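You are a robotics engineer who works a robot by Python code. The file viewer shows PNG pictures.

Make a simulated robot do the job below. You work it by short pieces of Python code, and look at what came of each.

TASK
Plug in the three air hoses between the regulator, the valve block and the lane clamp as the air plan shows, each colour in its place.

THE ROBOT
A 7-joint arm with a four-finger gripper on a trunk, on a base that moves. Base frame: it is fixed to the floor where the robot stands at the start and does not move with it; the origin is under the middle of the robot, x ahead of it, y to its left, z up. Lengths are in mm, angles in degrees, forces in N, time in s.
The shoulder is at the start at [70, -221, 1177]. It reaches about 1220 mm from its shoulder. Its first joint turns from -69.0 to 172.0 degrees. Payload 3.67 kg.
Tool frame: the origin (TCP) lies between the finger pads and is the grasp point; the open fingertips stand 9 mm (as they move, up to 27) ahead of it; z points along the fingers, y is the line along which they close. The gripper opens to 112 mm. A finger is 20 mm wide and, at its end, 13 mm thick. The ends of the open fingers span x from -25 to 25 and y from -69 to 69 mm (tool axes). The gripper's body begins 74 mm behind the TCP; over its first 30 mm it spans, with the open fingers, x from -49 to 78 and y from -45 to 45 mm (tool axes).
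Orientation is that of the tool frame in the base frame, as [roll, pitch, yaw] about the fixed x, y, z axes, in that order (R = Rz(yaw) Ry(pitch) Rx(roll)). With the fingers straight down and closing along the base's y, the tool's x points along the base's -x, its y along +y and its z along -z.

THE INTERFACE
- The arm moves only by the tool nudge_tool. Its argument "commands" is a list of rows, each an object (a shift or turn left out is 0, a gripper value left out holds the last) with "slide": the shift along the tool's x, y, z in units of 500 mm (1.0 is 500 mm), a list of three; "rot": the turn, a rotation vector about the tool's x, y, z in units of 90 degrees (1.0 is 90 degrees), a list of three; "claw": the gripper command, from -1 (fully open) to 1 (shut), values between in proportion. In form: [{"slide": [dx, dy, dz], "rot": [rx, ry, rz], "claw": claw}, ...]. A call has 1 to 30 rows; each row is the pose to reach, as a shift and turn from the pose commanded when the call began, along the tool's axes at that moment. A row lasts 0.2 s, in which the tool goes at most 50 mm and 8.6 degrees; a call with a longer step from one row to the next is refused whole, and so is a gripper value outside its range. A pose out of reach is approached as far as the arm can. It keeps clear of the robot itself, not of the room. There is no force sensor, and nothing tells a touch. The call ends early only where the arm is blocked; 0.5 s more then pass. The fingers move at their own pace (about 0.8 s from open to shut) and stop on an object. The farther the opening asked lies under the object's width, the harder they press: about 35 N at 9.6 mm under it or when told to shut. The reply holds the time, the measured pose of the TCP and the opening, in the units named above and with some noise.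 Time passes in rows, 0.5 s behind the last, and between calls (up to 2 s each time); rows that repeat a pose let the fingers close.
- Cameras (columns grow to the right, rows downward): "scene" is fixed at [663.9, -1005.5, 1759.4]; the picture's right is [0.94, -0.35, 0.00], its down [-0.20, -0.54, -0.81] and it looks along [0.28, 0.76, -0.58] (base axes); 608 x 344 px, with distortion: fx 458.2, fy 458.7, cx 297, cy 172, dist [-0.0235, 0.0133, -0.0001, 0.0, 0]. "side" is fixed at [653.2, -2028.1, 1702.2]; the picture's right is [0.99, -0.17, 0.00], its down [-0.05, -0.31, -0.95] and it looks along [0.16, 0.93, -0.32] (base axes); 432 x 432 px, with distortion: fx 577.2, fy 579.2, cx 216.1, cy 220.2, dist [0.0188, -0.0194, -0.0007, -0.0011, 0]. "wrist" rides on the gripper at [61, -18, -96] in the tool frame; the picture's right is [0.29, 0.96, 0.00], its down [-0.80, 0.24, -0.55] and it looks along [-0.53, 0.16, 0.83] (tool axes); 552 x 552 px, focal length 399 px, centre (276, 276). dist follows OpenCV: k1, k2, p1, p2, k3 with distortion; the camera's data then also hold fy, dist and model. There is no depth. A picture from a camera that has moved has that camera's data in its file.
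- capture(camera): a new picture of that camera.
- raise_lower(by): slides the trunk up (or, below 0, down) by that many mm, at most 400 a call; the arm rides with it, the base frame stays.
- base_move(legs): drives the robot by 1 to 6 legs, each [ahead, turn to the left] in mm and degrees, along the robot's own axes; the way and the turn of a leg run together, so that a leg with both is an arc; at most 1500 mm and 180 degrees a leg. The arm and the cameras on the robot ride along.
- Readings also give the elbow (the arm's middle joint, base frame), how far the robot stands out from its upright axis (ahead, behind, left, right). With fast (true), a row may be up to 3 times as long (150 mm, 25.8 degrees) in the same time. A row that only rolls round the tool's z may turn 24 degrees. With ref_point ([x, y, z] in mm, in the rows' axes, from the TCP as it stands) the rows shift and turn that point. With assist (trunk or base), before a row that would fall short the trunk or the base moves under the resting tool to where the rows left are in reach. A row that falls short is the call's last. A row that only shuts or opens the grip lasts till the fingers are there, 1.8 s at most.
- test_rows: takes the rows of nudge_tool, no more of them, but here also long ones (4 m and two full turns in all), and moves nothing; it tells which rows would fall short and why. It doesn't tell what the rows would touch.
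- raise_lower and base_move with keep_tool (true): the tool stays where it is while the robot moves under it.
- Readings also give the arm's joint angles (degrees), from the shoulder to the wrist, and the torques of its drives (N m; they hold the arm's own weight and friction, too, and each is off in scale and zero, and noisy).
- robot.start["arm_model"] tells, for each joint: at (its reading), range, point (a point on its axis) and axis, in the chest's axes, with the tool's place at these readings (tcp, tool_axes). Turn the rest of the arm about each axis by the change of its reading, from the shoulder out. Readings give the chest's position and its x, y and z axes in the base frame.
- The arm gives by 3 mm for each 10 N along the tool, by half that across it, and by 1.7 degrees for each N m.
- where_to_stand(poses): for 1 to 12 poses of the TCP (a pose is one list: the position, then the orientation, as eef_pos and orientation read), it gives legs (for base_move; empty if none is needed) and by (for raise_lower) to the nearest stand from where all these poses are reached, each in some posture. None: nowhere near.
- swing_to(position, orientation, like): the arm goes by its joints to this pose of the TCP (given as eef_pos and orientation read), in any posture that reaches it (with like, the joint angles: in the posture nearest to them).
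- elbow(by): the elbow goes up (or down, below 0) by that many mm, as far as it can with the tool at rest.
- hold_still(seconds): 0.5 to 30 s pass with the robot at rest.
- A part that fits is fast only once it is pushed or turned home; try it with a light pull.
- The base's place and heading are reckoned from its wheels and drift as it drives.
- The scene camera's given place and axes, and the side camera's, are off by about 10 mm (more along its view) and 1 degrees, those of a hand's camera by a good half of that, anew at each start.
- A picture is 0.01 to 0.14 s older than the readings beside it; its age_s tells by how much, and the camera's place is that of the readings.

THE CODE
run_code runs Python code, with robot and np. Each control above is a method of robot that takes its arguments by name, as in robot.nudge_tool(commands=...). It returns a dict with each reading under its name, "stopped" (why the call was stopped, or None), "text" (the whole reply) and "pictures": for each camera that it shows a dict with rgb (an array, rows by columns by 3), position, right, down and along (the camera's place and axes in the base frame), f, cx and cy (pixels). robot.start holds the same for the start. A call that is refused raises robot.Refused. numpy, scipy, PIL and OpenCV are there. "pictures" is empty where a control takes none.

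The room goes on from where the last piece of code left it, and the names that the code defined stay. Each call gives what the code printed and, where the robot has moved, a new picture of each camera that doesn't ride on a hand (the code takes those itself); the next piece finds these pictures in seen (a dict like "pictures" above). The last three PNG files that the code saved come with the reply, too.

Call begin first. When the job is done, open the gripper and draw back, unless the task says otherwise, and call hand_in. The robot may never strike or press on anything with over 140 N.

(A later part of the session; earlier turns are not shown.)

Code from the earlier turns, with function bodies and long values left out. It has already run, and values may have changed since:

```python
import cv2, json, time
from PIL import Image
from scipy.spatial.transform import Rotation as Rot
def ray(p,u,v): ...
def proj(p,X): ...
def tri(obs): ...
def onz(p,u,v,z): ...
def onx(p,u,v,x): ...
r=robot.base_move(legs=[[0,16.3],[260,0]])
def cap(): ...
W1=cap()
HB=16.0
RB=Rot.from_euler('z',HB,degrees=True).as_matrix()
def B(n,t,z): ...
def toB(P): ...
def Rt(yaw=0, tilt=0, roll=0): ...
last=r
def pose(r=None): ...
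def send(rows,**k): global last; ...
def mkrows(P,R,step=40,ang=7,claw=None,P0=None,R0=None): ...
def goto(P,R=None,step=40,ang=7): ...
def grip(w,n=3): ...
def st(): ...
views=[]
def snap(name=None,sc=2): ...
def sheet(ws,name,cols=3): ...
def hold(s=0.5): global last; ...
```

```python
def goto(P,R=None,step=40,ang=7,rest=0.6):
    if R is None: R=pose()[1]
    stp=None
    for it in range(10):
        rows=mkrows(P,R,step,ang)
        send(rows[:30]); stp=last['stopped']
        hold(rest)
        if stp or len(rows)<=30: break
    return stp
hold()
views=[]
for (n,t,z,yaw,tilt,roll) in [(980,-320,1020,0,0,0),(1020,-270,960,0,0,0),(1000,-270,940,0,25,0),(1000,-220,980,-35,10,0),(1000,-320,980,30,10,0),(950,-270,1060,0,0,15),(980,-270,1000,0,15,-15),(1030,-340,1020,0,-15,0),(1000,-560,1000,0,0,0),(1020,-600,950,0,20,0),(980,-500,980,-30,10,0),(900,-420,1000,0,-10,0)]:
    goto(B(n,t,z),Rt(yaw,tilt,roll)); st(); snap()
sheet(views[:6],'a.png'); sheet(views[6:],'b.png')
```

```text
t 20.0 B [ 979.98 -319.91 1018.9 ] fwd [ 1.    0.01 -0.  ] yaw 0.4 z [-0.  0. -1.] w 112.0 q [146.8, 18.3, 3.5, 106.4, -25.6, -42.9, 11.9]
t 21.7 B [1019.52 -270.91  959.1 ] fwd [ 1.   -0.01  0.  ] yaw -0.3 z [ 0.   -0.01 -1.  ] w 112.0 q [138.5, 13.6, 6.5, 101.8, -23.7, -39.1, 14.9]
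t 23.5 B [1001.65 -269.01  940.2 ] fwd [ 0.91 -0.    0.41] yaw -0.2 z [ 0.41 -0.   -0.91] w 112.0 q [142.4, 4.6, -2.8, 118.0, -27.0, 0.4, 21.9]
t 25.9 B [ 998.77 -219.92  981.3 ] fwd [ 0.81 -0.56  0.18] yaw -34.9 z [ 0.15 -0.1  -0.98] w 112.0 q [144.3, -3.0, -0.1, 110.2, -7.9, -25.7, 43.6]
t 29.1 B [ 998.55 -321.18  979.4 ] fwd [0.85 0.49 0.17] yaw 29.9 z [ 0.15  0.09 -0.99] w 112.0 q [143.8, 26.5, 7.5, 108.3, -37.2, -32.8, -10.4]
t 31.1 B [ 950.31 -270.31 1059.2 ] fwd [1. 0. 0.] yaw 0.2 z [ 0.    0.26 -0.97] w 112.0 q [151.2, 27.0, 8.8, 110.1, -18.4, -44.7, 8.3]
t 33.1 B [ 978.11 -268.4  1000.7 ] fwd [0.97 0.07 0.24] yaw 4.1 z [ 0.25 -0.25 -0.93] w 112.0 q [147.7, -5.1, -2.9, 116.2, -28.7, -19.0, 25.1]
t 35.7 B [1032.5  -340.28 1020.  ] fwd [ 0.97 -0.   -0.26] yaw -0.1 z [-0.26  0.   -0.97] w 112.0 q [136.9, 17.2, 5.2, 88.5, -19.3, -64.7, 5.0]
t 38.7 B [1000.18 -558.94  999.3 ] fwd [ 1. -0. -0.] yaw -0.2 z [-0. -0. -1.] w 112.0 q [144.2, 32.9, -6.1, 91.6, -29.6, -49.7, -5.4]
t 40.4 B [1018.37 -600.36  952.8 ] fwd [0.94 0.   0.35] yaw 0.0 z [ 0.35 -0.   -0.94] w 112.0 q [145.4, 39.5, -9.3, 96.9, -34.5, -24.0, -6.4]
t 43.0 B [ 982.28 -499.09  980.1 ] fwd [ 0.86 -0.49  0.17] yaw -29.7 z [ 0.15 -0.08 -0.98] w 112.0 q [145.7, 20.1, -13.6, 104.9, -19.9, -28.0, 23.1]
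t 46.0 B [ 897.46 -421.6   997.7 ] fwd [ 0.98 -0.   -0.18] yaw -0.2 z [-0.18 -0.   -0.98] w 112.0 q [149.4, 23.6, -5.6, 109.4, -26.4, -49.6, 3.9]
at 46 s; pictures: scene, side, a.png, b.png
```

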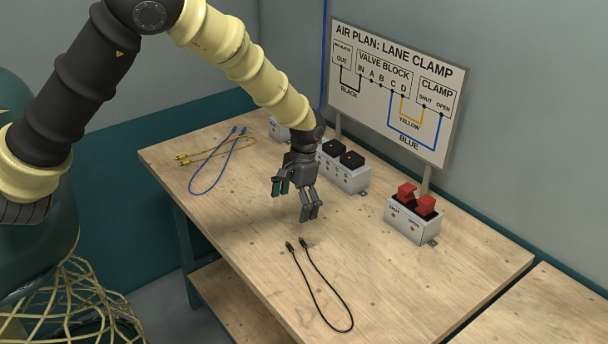

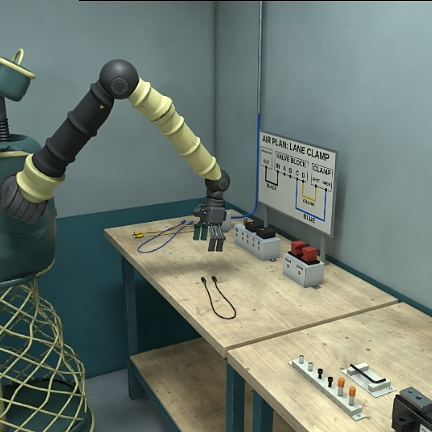

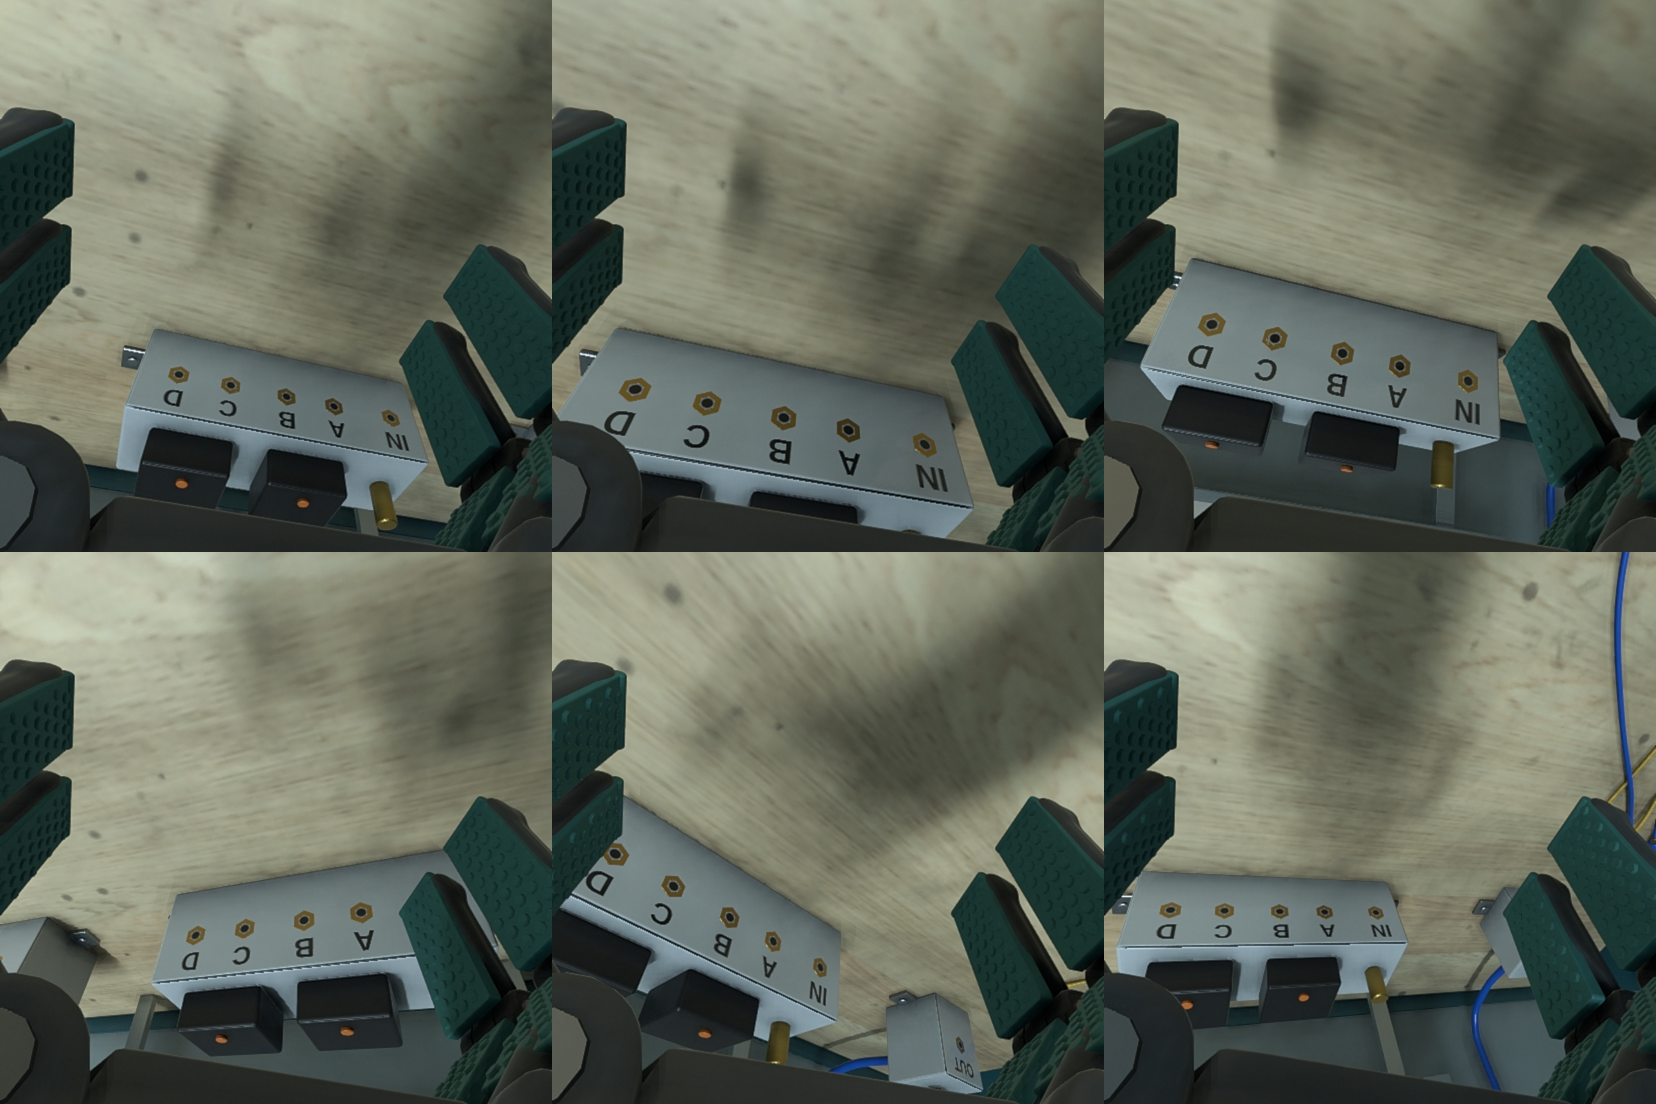

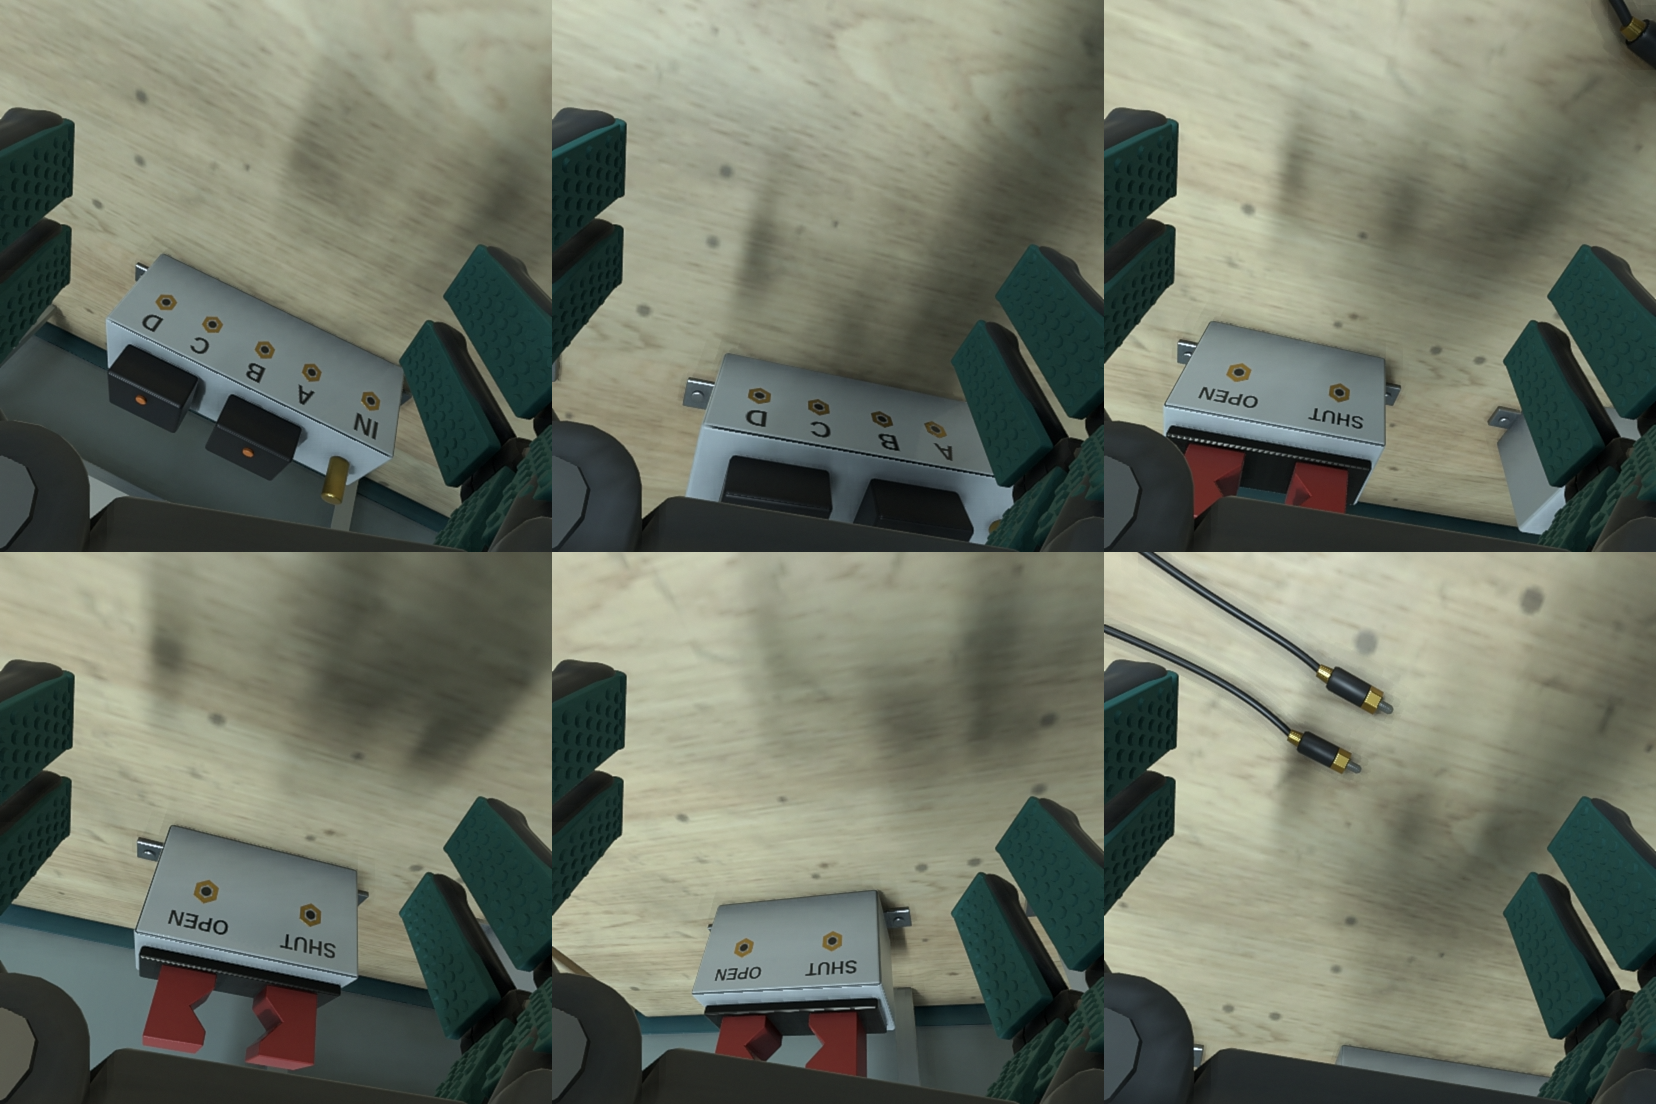

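```python
from scipy.optimize import least_squares
from scipy import ndimage as ndi
def portc(im,u,v,rad=20,dbg=False):
    u0,v0=int(round(u)),int(round(v)); a=max(0,u0-rad); b=max(0,v0-rad)
    c=im[b:v0+rad+1,a:u0+rad+1].astype(np.float32)
    S=4; c=cv2.resize(c,None,fx=S,fy=S,interpolation=cv2.INTER_CUBIC)
    q=(c[...,0]-c[...,2])/(c.sum(2)+1)
    th=(np.median(q)+np.percentile(q,97))/2
    m=q>th
    lab,n=ndi.label(m); 
    k=np.argmax(ndi.sum(m,lab,range(1,n+1)))+1
    m=(lab==k).astype(np.uint8)
    hull=cv2.convexHull(cv2.findNonZero(m)); M=cv2.moments(hull)
    cx,cy=M['m10']/M['m00'],M['m01']/M['m00']
    return np.array([a+(cx+.5)/S-.5,b+(cy+.5)/S-.5]),M['m00']/S/S
clicks={0:dict(D=(178,374),C=(230,385),B=(286,396),A=(334,406),IN=(390,417)),
1:dict(D=(83,389),C=(155,403),B=(231,418),A=(296,430),IN=(372,445)),
2:dict(D=(107,324),C=(171,338),B=(238,353),A=(295,366),IN=(363,381)),
3:dict(D=(196,383),C=(244,376),B=(304,368),A=(361,360)),
4:dict(C=(121,334),B=(177,365),A=(221,389),IN=(268,415)),
5:dict(D=(66,358),C=(120,358),B=(175,359),A=(220,360),IN=(271,360)),
6:dict(D=(166,302),C=(212,324),B=(264,349),A=(311,372),IN=(370,400)),
7:dict(D=(207,395),C=(267,407),B=(330,419),A=(383,429)),
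8:dict(OPEN=(135,372),SHUT=(235,392)),9:dict(OPEN=(206,339),SHUT=(310,363)),10:dict(OPEN=(192,395),SHUT=(280,389))}
obs=[]
for i,d in clicks.items():
    for n,(u,v) in d.items():
        c,a=portc(views[i]['rgb'],u,v,17); obs.append((i,n,c))
        if np.linalg.norm(c-(u,v))>1.5: print(i,n,c-(u,v))
# nominal mount
for w in views[:4]:
    Rc=np.array([w['right'],w['down'],w['along']]).T
    print(w['R'].T@(w['position']-w['P']),Rot.from_matrix(w['R'].T@Rc).as_rotvec(degrees=True))
def camR(w):
    U,_,V=np.linalg.svd(np.array([w['right'],w['down'],w['along']]).T); return U@V
def corr(w,x):
    Rc=camR(w); R2=Rc@Rot.from_rotvec(x[3:6],degrees=True).as_matrix()
    return dict(position=w['position']+Rc@x[:3],right=R2[:,0],down=R2[:,1],along=R2[:,2],f=w['f']+(x[6] if len(x)>6 else 0),cx=w['cx']-.5,cy=w['cy']-.5,rgb=w['rgb'])
names=['IN','A','B','C','D','SHUT','OPEN']
X0=np.array([tri([(views[i],*c) for i,n,c in obs if n==m])[0] for m in names])
def res(x):
    X=x[6:].reshape(-1,3); cs={i:corr(views[i],x[:6]) for i in clicks}
    return np.concatenate([proj(cs[i],X[names.index(n)])-c for i,n,c in obs]+[x[:3]/10,x[3:6]/1])
s=least_squares(res,np.r_[np.zeros(6),X0.ravel()])
print(s.x[:6],np.std(s.fun),np.std(res(np.r_[np.zeros(6),X0.ravel()])))
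for m,X in zip(names,s.x[6:].reshape(-1,3)): print(m,toB(X))
for i in clicks: print(i,np.mean([s.fun[2*k:2*k+2] for k,o in enumerate(obs) if o[0]==i],0))
print(np.sqrt(np.diag(np.linalg.inv(s.jac.T@s.jac)))[:9]*np.std(s.fun))
```

```text
[ 61.44 -17.45 -97.22] [-28.86 -21.61  71.2 ]
[ 60.36 -16.9  -97.72] [-28.96 -21.4   71.03]
[ 61.49 -17.85 -97.89] [-29.03 -21.61  70.98]
[ 61.25 -18.38 -98.1 ] [-28.88 -21.43  71.05]
[ 3.04 -1.56  3.15 -0.55 -0.08 -0.77] 0.4255220744884322 1.0898037180996796
IN [1157.33 -162.47  907.45]
A [1158.63 -211.98  907.1 ]
B [1159.06 -251.94  907.15]
C [1159.56 -296.84  907.19]
D [1159.96 -336.73  907.28]
SHUT [1163.48 -536.69  906.15]
OPEN [1164.51 -606.83  906.19]
0 [-0.04  0.34]
1 [-0.68  0.35]
2 [1.09 0.  ]
3 [ 0.02 -0.11]
4 [-0.06 -0.16]
5 [-0.17  0.13]
6 [-0.05  0.03]
7 [-0.06 -0.83]
8 [0.57 0.37]
9 [-0.27 -0.24]
10 [-0.34 -0.03]
[0.52 0.55 0.42 0.09 0.08 0.08 0.57 0.62 0.51]
at 46 s; pictures: none, as the robot has not moved
```

```python
Ms=[];Rs=[]
for w in views:
    Ms.append(w['R'].T@(w['position']-w['P'])); Rs.append(Rot.from_matrix(w['R'].T@camR(w)).as_rotvec(degrees=True)); print(Ms[-1],Rs[-1])
Mm=np.mean(Ms,0);Rm=Rot.from_rotvec(np.mean(Rs,0),degrees=True).as_matrix(); print(Mm,np.std(Ms,0),Rm.T)
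def viaread(w):
    Rc=w['R']@Rm; d=dict(w); d.update(position=w['P']+w['R']@Mm,right=Rc[:,0],down=Rc[:,1],along=Rc[:,2]); return d
def res2(x):
    X=x[6:].reshape(-1,3); cs={i:corr(viaread(views[i]),x[:6]) for i in clicks}
    return np.concatenate([proj(cs[i],X[names.index(n)])-c for i,n,c in obs]+[x[:3]/10,x[3:6]/1])
s2=least_squares(res2,np.r_[np.zeros(6),X0.ravel()]); print(s2.x[:6],np.std(s2.fun))
print(robot.capture(camera='wrist').keys())
```

```text
[ 61.44 -17.45 -97.22] [-28.86 -21.61  71.2 ]
[ 60.36 -16.9  -97.72] [-28.96 -21.4   71.03]
[ 61.49 -17.85 -97.89] [-29.03 -21.61  70.98]
[ 61.25 -18.38 -98.1 ] [-28.88 -21.43  71.05]
[ 59.98 -18.14 -96.58] [-28.92 -21.54  71.04]
[ 60.88 -16.39 -96.28] [-28.82 -21.49  71.05]
[ 59.43 -18.77 -96.65] [-28.85 -21.51  71.  ]
[ 60.59 -18.29 -96.69] [-28.93 -21.52  70.9 ]
[ 61.68 -19.71 -96.75] [-28.94 -21.57  70.8 ]
[ 60.55 -17.8  -96.15] [-28.85 -21.47  70.98]
[ 62.74 -17.66 -96.12] [-28.97 -21.5   70.98]
[ 61.26 -18.11 -98.05] [-29.   -21.33  71.11]
[ 60.97 -17.95 -97.02] [0.83 0.82 0.71] [[ 0.29  0.96  0.  ]
 [-0.8   0.24 -0.55]
 [-0.53  0.16  0.83]]
[ 5.25 -0.02  6.6   0.2  -0.63 -0.46] 0.5635885713356178
dict_keys(['stopped', 'text', 'taken', 'pictures'])
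at 46 s; pictures: none, as the robot has not moved
```

```python
HE=s.x[:6].copy(); PORT={m:X for m,X in zip(names,s.x[6:].reshape(-1,3))}
Mm=np.array([61,-18,-96.5])
def toolof(w):
    R=camR(w)@Rm.T; return w['position']-R@Mm,R
cur=None
def snap(name=None,sc=2,keep=True):
    global cur
    w=cap(); w['Pr'],w['Rr']=np.array(last['eef_pos'],float),Rot.from_euler('xyz',last['orientation'],degrees=True).as_matrix()
    w['P'],w['R']=toolof(w); w['width']=last['gripper_width']; w['c']=corr(w,HE); w['tq']=last['joint torques']
    cur=(last['time'],w)
    if keep: views.append(w)
    if name: Image.fromarray(w['rgb']).resize((552*sc,552*sc),Image.LANCZOS).save(name)
    return w
def pose(r=None):
    if cur is None or cur[0]!=last['time']: snap(keep=False)
    return cur[1]['P'].copy(),cur[1]['R'].copy()
for w in views: w['c']=corr(w,HE)
print(toB(onz(views[11]['c'],245,135,857)),toB(onz(views[11]['c'],215,195,857)))
# knots
print([toB(tri(o)[0]) for o in [[(views[0]['c'],141,176),(views[6]['c'],141,96),(views[7]['c'],174,172)],[(views[0]['c'],134.5,238),(views[6]['c'],140,160),(views[7]['c'],161,242)],[(views[0]['c'],79,291),(views[6]['c'],97,204),(views[7]['c'],92,310)]]])
goto(B(880,-450,940),Rt(30,-10)); st(); snap()
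goto(B(890,-450,930),Rt(90,-10)); st(); snap()
goto(B(880,-420,920),Rt(0,-20)); st(); snap('a.png')
sheet(views[-3:],'b.png')
```

```text
[ 876.1 -436.3  857. ] [ 915.03 -444.8   857.  ]
[array([1034.49, -392.85,  860.63]), array([1082.18, -391.57,  860.7 ]), array([1142.98, -427.37,  862.39])]
t 48.0 B [ 881.01 -452.19  941.03] fwd [ 0.85  0.5  -0.18] yaw 30.3 z [-0.15 -0.09 -0.98] w 112.0 q [146.2, 27.8, -5.3, 112.1, -40.9, -44.2, -16.4]
t 51.0 B [ 890.6  -449.26  928.43] fwd [ 0.01  0.98 -0.18] yaw 89.7 z [ 0.01 -0.18 -0.98] w 112.0 q [146.8, 33.1, -0.9, 116.6, -64.7, -40.6, -54.6]
t 54.6 B [ 877.9  -418.79  919.54] fwd [ 0.94  0.   -0.35] yaw 0.2 z [-0.35 -0.   -0.94] w 112.0 q [139.5, 23.1, -4.5, 106.7, -25.4, -52.7, 3.1]
at 55 s; pictures: scene, side, a.png, b.png
```

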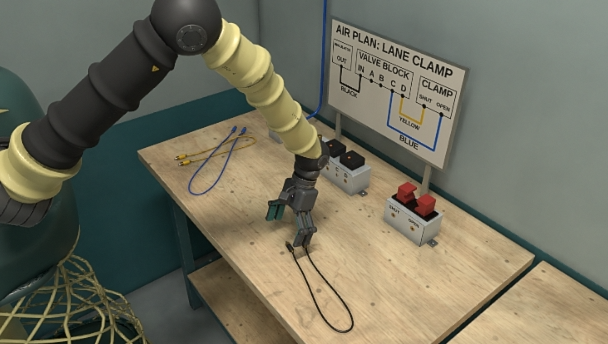

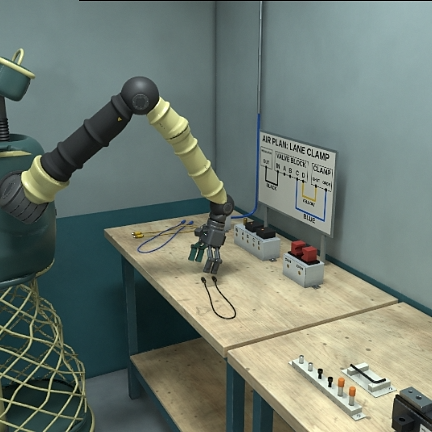

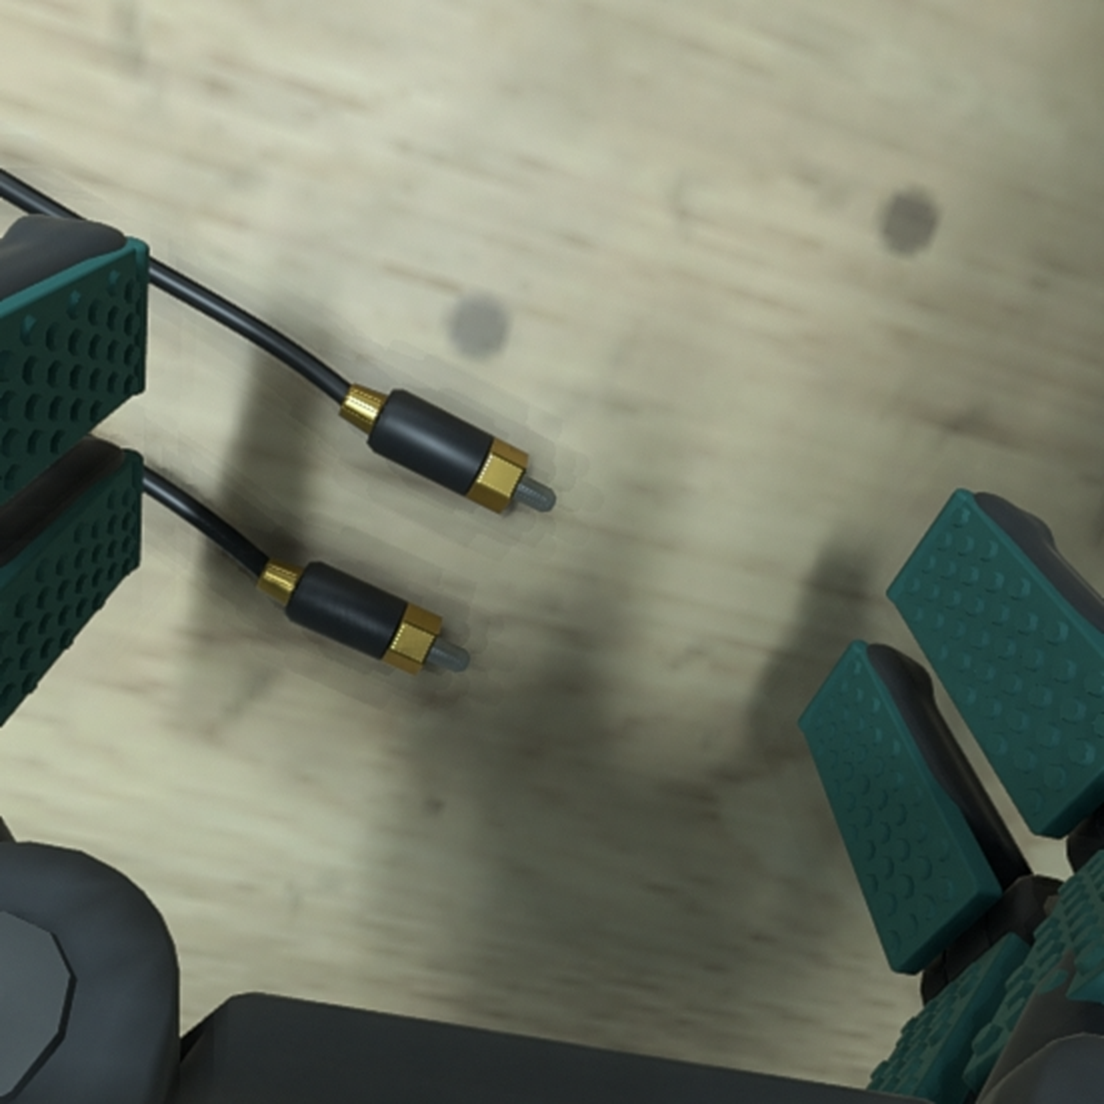

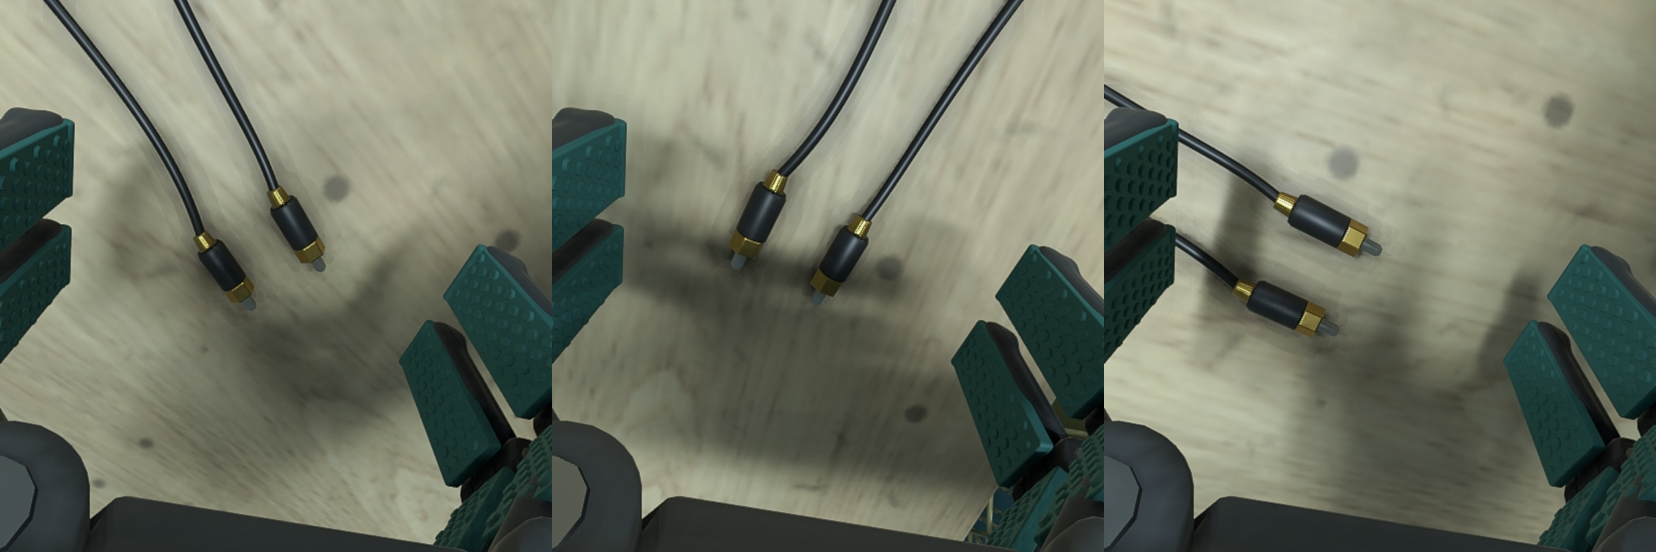

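```python
a,b,c=[w['c'] for w in views[-3:]]
def T(o): X,e=tri(o); print(toB(X),e); return X
T([(a,336,188),(b,337,268),(c,239,162.5)]);T([(a,507,240),(b,363,413),(c,454,110.5)])
t1=T([(a,322,270),(b,264,302),(c,277,251)]); r1=T([(a,276,190),(b,313,218),(c,173,199)])
t2=T([(a,253,308),(b,183,267),(c,234,330.5)]); r2=T([(a,201,234),(b,228,173),(c,132,286)])
print(np.linalg.norm(t1-r1),np.linalg.norm(t2-r2))
def crop(w,u0,v0,u1,v1,name,sc=6,grid=10):
    im=Image.fromarray(w['rgb'][v0:v1,u0:u1]).resize(((u1-u0)*sc,(v1-v0)*sc),Image.BICUBIC); im=np.array(im)
    for u in range((u0//grid+1)*grid,u1,grid):
        x=int((u-u0+.5)*sc); cv2.line(im,(x,0),(x,8),(255,0,0)); cv2.putText(im,str(u),(x-12,20),0,.35,(255,0,0))
    for v in range((v0//grid+1)*grid,v1,grid):
        y=int((v-v0+.5)*sc); cv2.line(im,(0,y),(8,y),(255,0,0)); cv2.putText(im,str(v),(10,y+4),0,.35,(255,0,0))
    if name: Image.fromarray(im).save(name)
    return im
crop(c,120,180,300,350,'a.png')
for u,v in [(173,199),(189,208),(241,234),(259,243),(277,251),(199,195),(184,222),(262,227),(251,256),(268,242),(264,252)]: print(toB(onz(c,u,v,868)))
crop(views[2],80,290,200,370,'b.png',8)
```

```text
[ 850.09 -433.63  862.  ] [0.77 0.16 0.64]
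[ 804.83 -355.35  861.9 ] [0.16 0.39 0.23]
[ 879.27 -410.07  869.08] [1.26 0.87 0.86]
[ 870.21 -454.1   869.43] [0.71 0.62 0.3 ]
[ 917.92 -417.39  868.13] [1.22 0.25 0.99]
[ 908.83 -462.13  868.27] [0.58 0.32 0.4 ]
44.961140322856004 45.655065294345704
[ 870.06 -454.25  868.  ]
[ 871.72 -447.58  868.  ]
[ 876.05 -425.37  868.  ]
[ 877.61 -417.38  868.  ]
[ 878.8  -409.34  868.  ]
[ 865.78 -445.08  868.  ]
[ 877.57 -448.16  868.  ]
[ 871.02 -418.02  868.  ]
[ 883.67 -419.04  868.  ]
[ 876.22 -413.96  868.  ]
[ 880.64 -414.37  868.  ]
at 55 s; pictures: a.png, b.png
```

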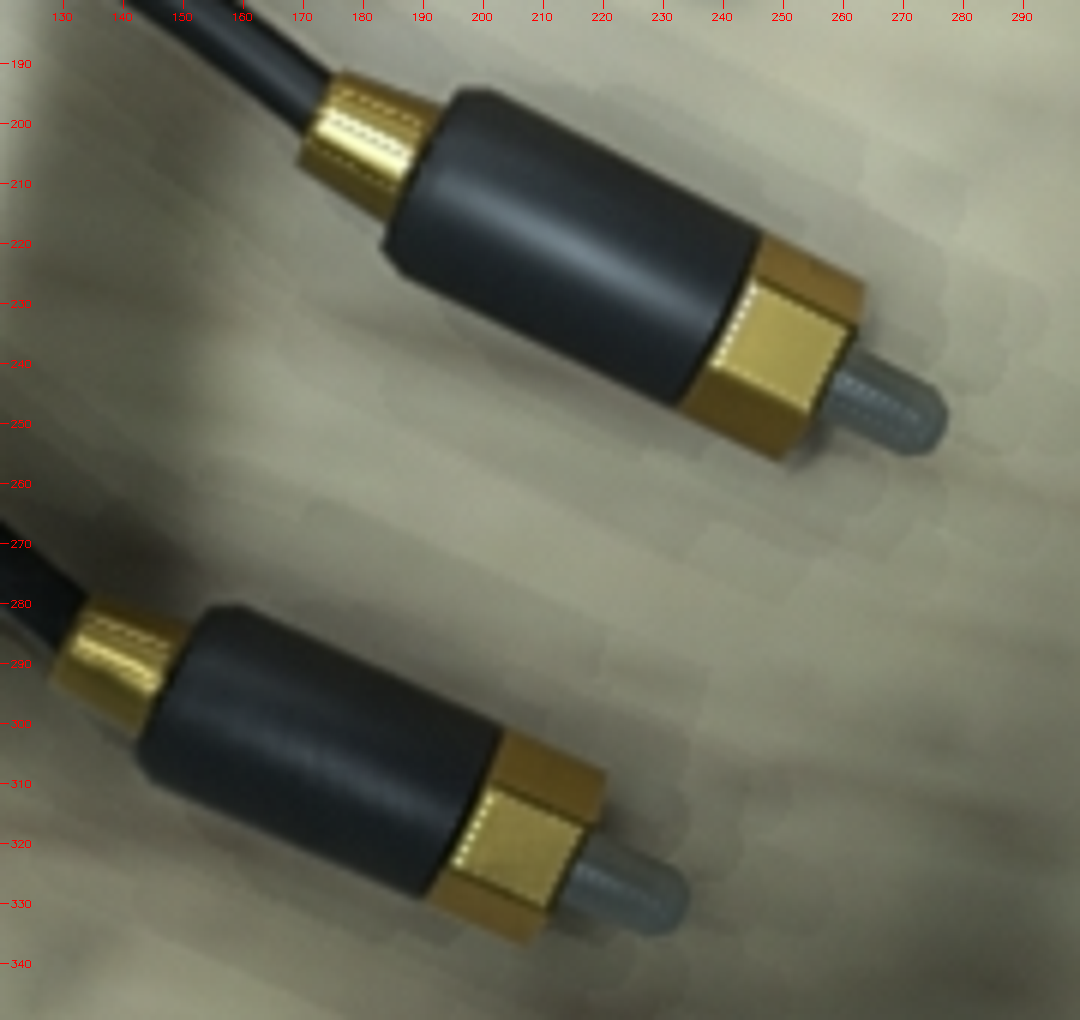

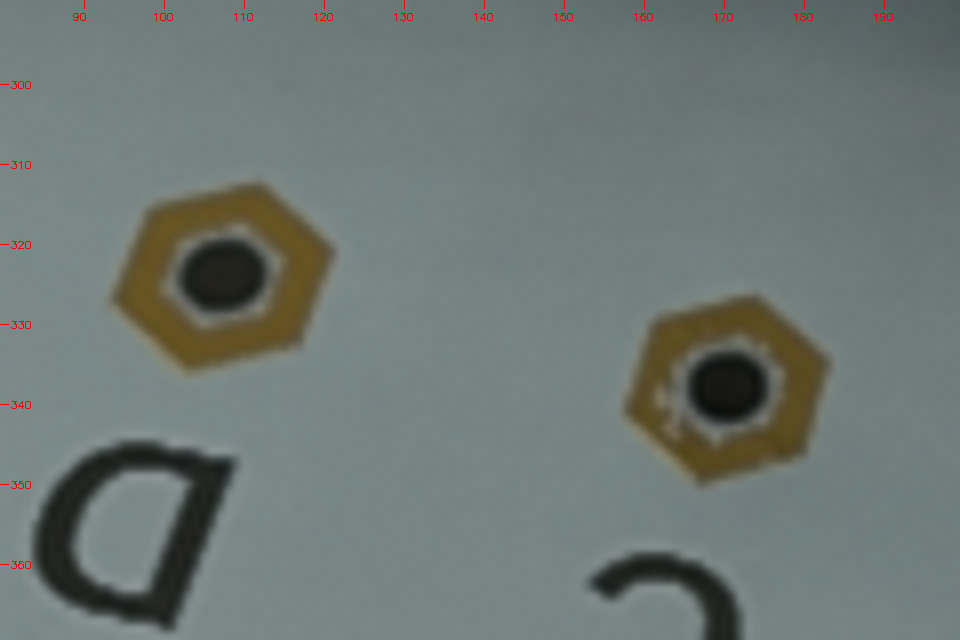

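```python
goto(B(900,-300,960),Rt(0,0)); st()
fw=[]
for wd in [60,30,13,0]:
    grip(wd,5); hold(); print(last['gripper_width']); fw.append(snap())
sheet(fw,'a.png',2)
# heights of things
v=views
def C(i): return views[i]['c']
print('valve top front corner D side'); T([(C(0),125,405),(C(6),108,318),(C(7),153,425),(C(2),37,367)])
print('solenoid front top'); T([(C(0),139,463),(C(6),109,380)])
print('orange'); T([(C(0),181,484),(C(6),140,400),(C(3),221,486)])
print('muffler top'); T([(C(0),386,524),(C(6),332,499),(C(5),274,445)])
print('clamp jaw'); T([(C(9),144,489),(C(8),90,520)])
print('clamp front top'); T([(C(9),135,381),(C(8),61,405),(C(10),141,439)])
S=robot.capture(camera='scene')['pictures']['scene']; crop(S,230,100,370,230,'b.png',8)
```

```text
t 56.4 B [ 902.12 -300.68  962.7 ] fwd [1. 0. 0.] yaw 0.0 z [ 0. -0. -1.] w 112.0 q [147.3, 14.2, -0.3, 118.5, -24.0, -30.1, 13.0]
59.7
29.7
12.9
0.0
valve top front corner D side
[1160.73 -364.67  941.27] [0.75 1.01 1.1  1.03]
solenoid front top
[1183.56 -344.59  968.42] [3.1 3.1]
orange
[1187.5  -316.61  972.2 ] [0.17 0.33 0.42]
muffler top
[1197.84 -161.61  970.47] [0.31 1.22 1.26]
clamp jaw
[1197.79 -611.99  987.79] [7.88 7.88]
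clamp front top
[1166.58 -640.18  939.5 ] [1.27 0.34 1.36]
at 65 s; pictures: scene, side, a.png, b.png
```

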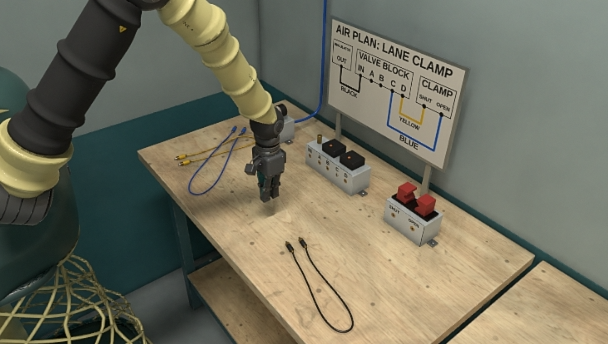

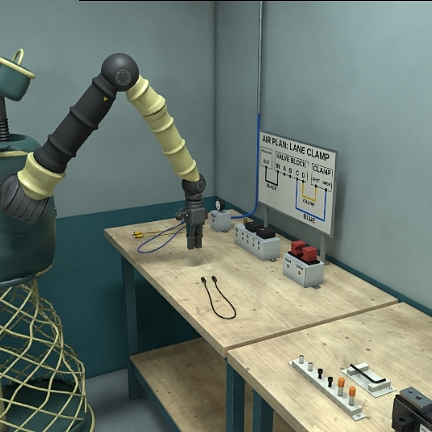

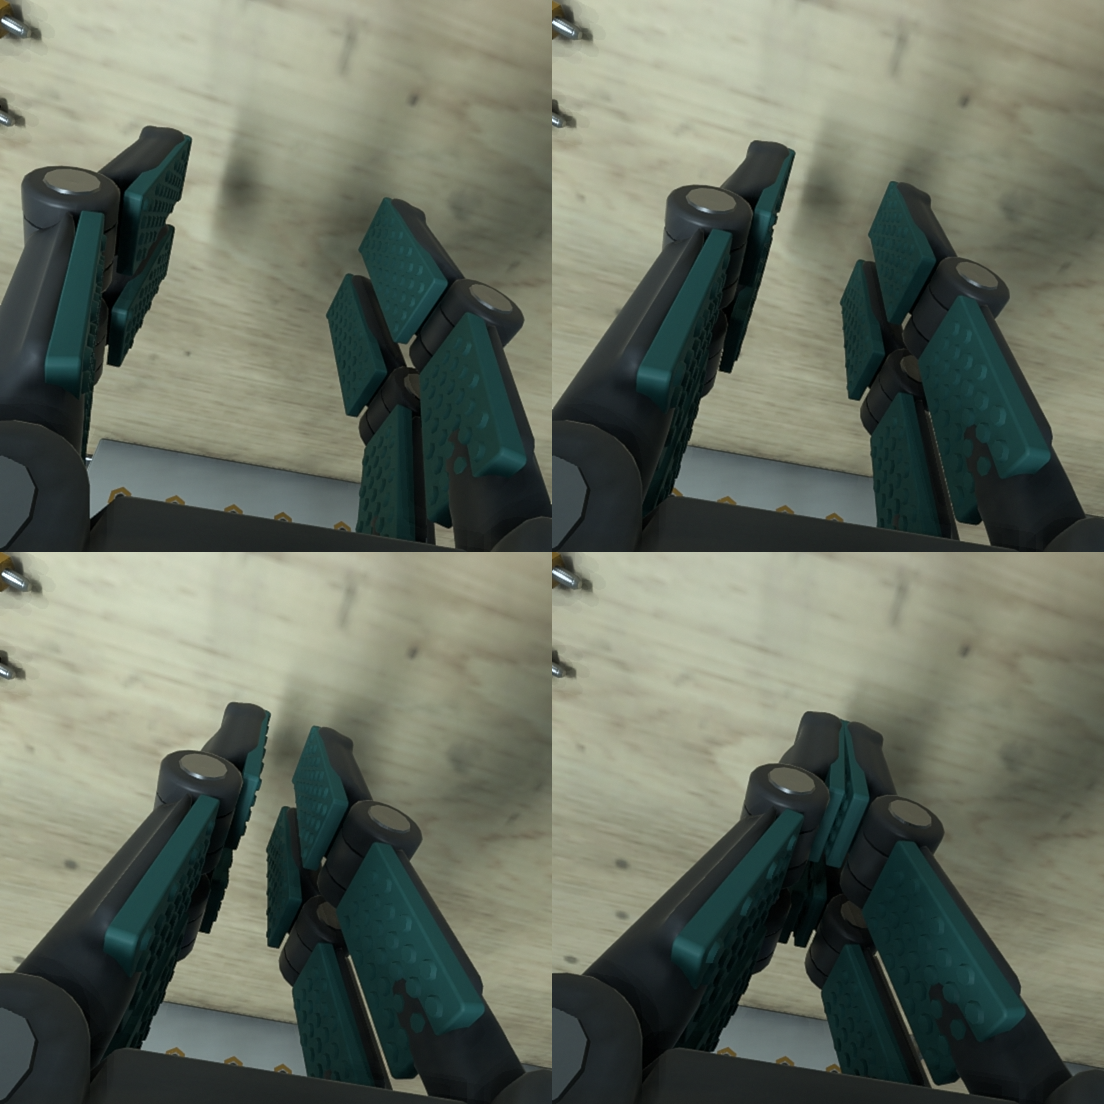

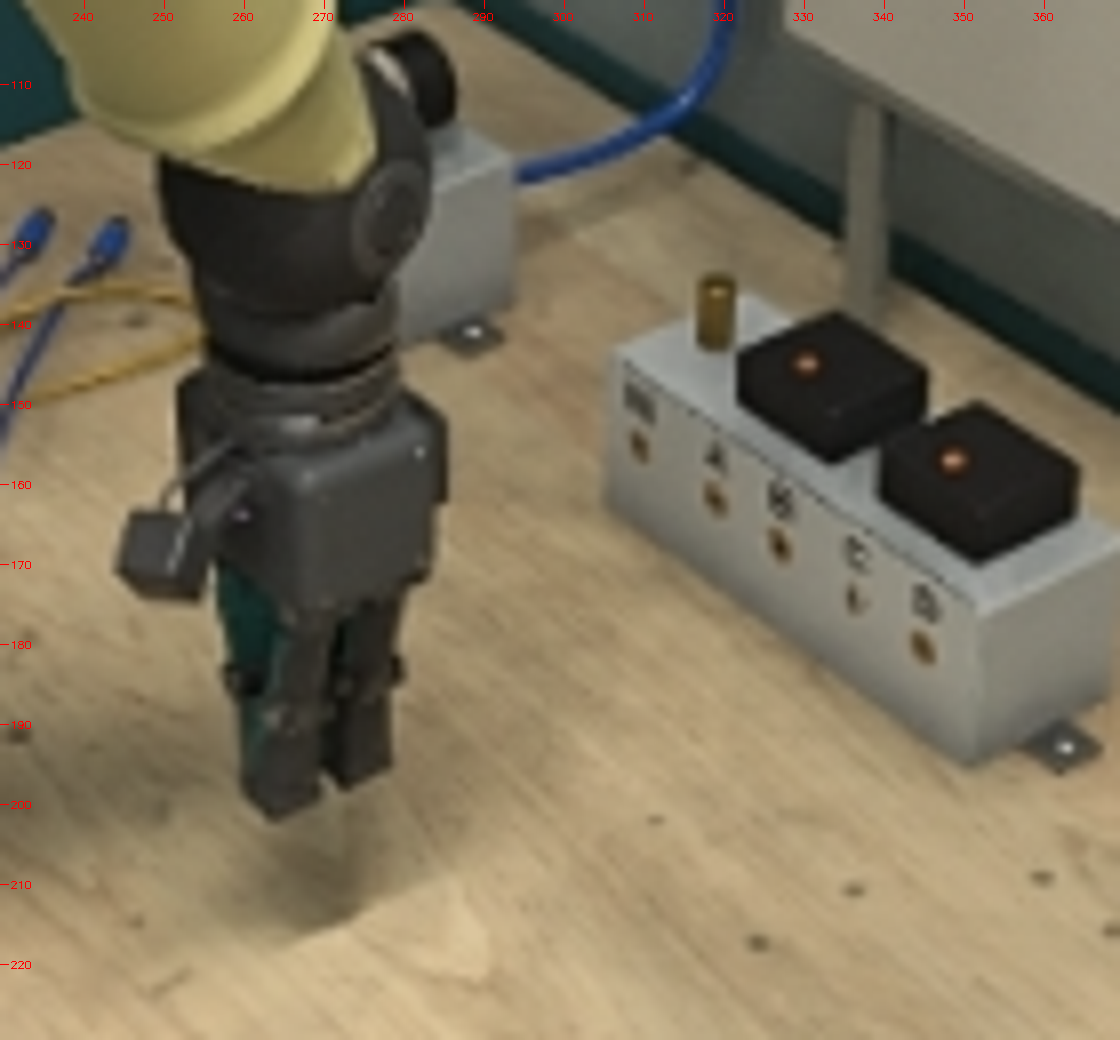

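```python
CT=corr(dict(position=Mm.astype(float),right=Rm[:,0],down=Rm[:,1],along=Rm[:,2],f=399.1,cx=276.,cy=276.,rgb=None),HE)
print(CT['position'])
def ony(p,u,v,y):
    o,d=ray(p,u,v); return o+d*(y-o[1])/d[1]
for y,pts in [(56,[(482,244),(444,296),(433,320),(399,360),(446,486)]),(29.85,[(388,197),(359,248),(349,274),(326,313),(349,415)]),(14.85,[(340,181),(316,232),(307,260),(288,300),(298,399)]),(6.45,[(315,174),(293,226),(284,255),(267,295),(269,394)]),(-56,[(75,122),(73,196),(71,227),(70,283)])]:
    print(y,[ony(CT,u,v,y).round(1) for u,v in pts])
im=fw[2]['rgb'].copy(); im=cv2.resize(im,None,fx=2,fy=2,interpolation=cv2.INTER_CUBIC)
for x in [-37,-29,-21,2,9]:
    r=2.7 if x==-37 else 6.5
    for a_ in np.arange(0,6.28,.2):
        q=proj(CT,[x,r*np.cos(a_),21+r*np.sin(a_)]); cv2.circle(im,tuple(int(k*2+1) for k in q),1,(255,0,0),-1)
Image.fromarray(im).save('a.png')
```

```text
[ 61.44 -14.95 -93.01]
56 [array([25.4, 56. ,  4.8]), array([ 5.6, 56. ,  5.6]), array([-2.5, 56. ,  3.3]), array([-24. ,  56. ,   5.9]), array([-22.3,  56. , -39. ])]
29.85 [array([26.1, 29.8, 17.6]), array([ 6.3, 29.8, 20.2]), array([-2.8, 29.8, 17.8]), array([-23. ,  29.8,  20.7]), array([-18.7,  29.9, -26.3])]
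14.85 [array([26. , 14.8, 19.1]), array([ 6.7, 14.8, 22. ]), array([-2.4, 14.8, 18.8]), array([-22.1,  14.8,  21.5]), array([-16.6,  14.9, -26.4])]
6.45 [array([26.9,  6.5, 15.5]), array([ 8. ,  6.5, 18.9]), array([-1.2,  6.5, 15.8]), array([-20.3,   6.5,  18.9]), array([-14.3,   6.5, -28.8])]
-56 [array([ 23.3, -56. ,   9.7]), array([  2.8, -56. ,   9.7]), array([ -6.8, -56. ,   8.9]), array([-27.7, -56. ,   9.2])]
at 65 s; pictures: a.png
```

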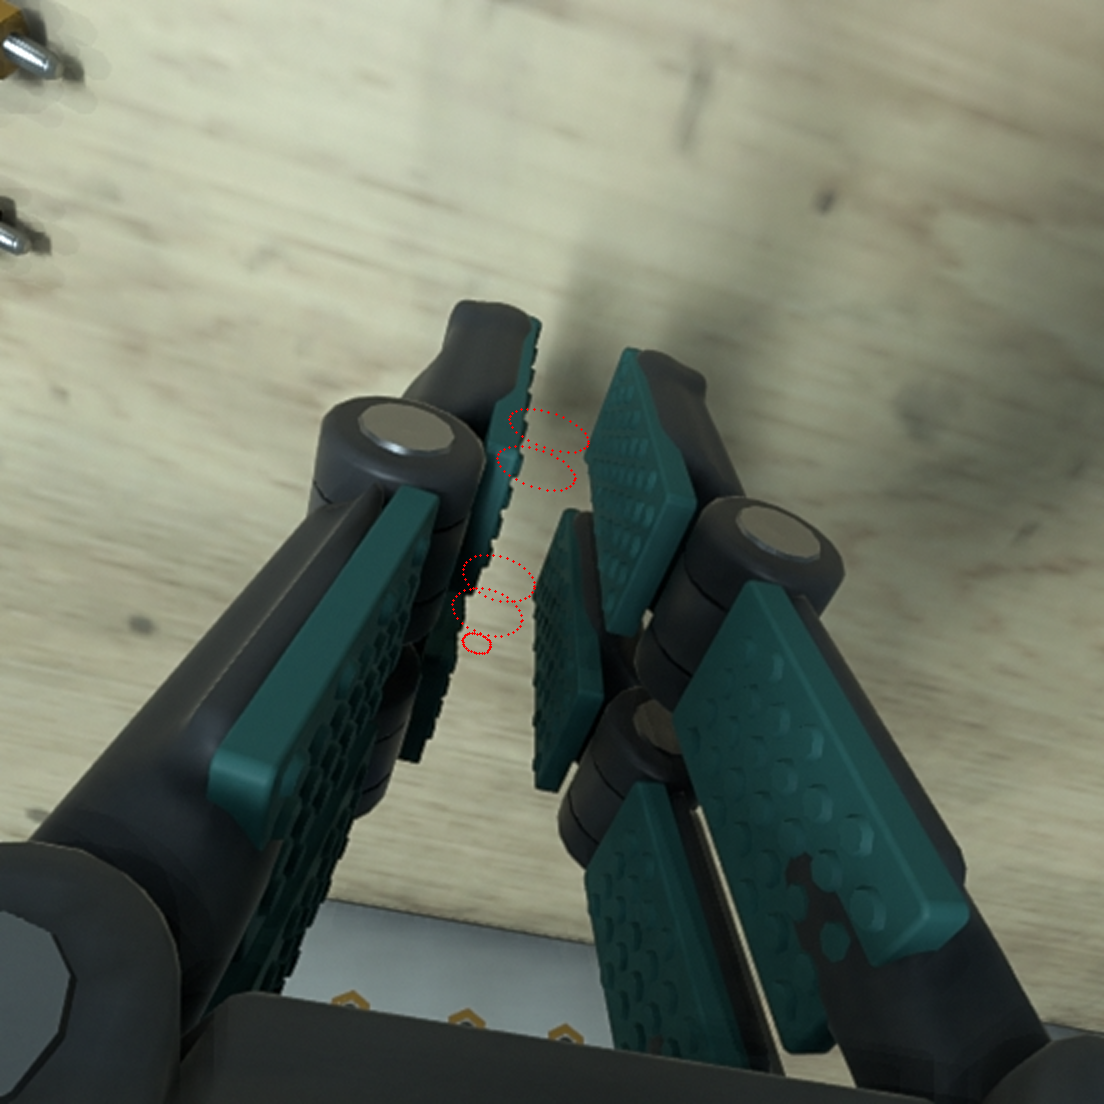

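```python
Mm=Mm+np.array([1.56,-1.05,0]); cur=None
CT=corr(dict(position=Mm.astype(float),right=Rm[:,0],down=Rm[:,1],along=Rm[:,2],f=399.1,cx=276.,cy=276.,rgb=None),HE)
ZP=868.3
def fine(P,R,tol=0.5,n=3,step=40):
    for i in range(n):
        stp=goto(P,R,step=step)
        if stp: return stp
        p,r=pose()
        if np.linalg.norm(p-P)<tol and Rot.from_matrix(r.T@R).magnitude()<np.radians(.35): break
def grasp_pose(tip,rear,z=890.0,off=37.5):
    d=toB(tip-rear); yaw=np.degrees(np.arctan2(d[1],d[0])); R=Rt(yaw)
    P=tip+R[:,0]*off; P[2]=z
    return P,R,yaw
def plugrings(tip,dirn):
    d=dirn/np.linalg.norm(dirn); a=np.cross(d,[0.1,0.2,1]);a/=np.linalg.norm(a);b=np.cross(d,a)
    return [[tip-d*s_+r_*(a*np.cos(t)+b*np.sin(t)) for t in np.linspace(0,2*np.pi,25)] for s_,r_ in [(0,1.5),(1.5,2.75),(8,2.75),(8,6.5),(15.5,6.5),(37.5,6.5),(38.5,4.3),(45.5,3.3)]]
def show(w,name,box=(150,130,370,400),sc=5,rings=None,pts=None,cam=None):
    u0,v0,u1,v1=box; im=crop(w,u0,v0,u1,v1,None,sc); c=cam or w['c']
    f=lambda X:tuple(int(round(k)) for k in (proj(c,X)-(u0,v0)+.5)*sc)
    for rg in rings or []:
        for X in rg: cv2.circle(im,f(X),1,(255,0,255),-1)
    for X in pts or []: cv2.drawMarker(im,f(X),(255,0,0),cv2.MARKER_CROSS,9,1)
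    if name: Image.fromarray(im).save(name)
    return im
grip(30,4); hold()
Pg,Rg,yw=grasp_pose(t2,r2); print(yw)
fine(Pg+[0,0,22],Rg); st(); w=snap()
show(w,'a.png',rings=plugrings(t2,t2-r2))
```

```text
78.5155960710773
t 72.2 B [ 910.72 -453.69  912.4 ] fwd [ 0.2   0.98 -0.  ] yaw 78.4 z [ 0. -0. -1.] w 30.1 q [144.7, 40.6, 1.8, 111.3, -56.5, -41.6, -54.9]
at 72 s; pictures: scene, side, a.png
```

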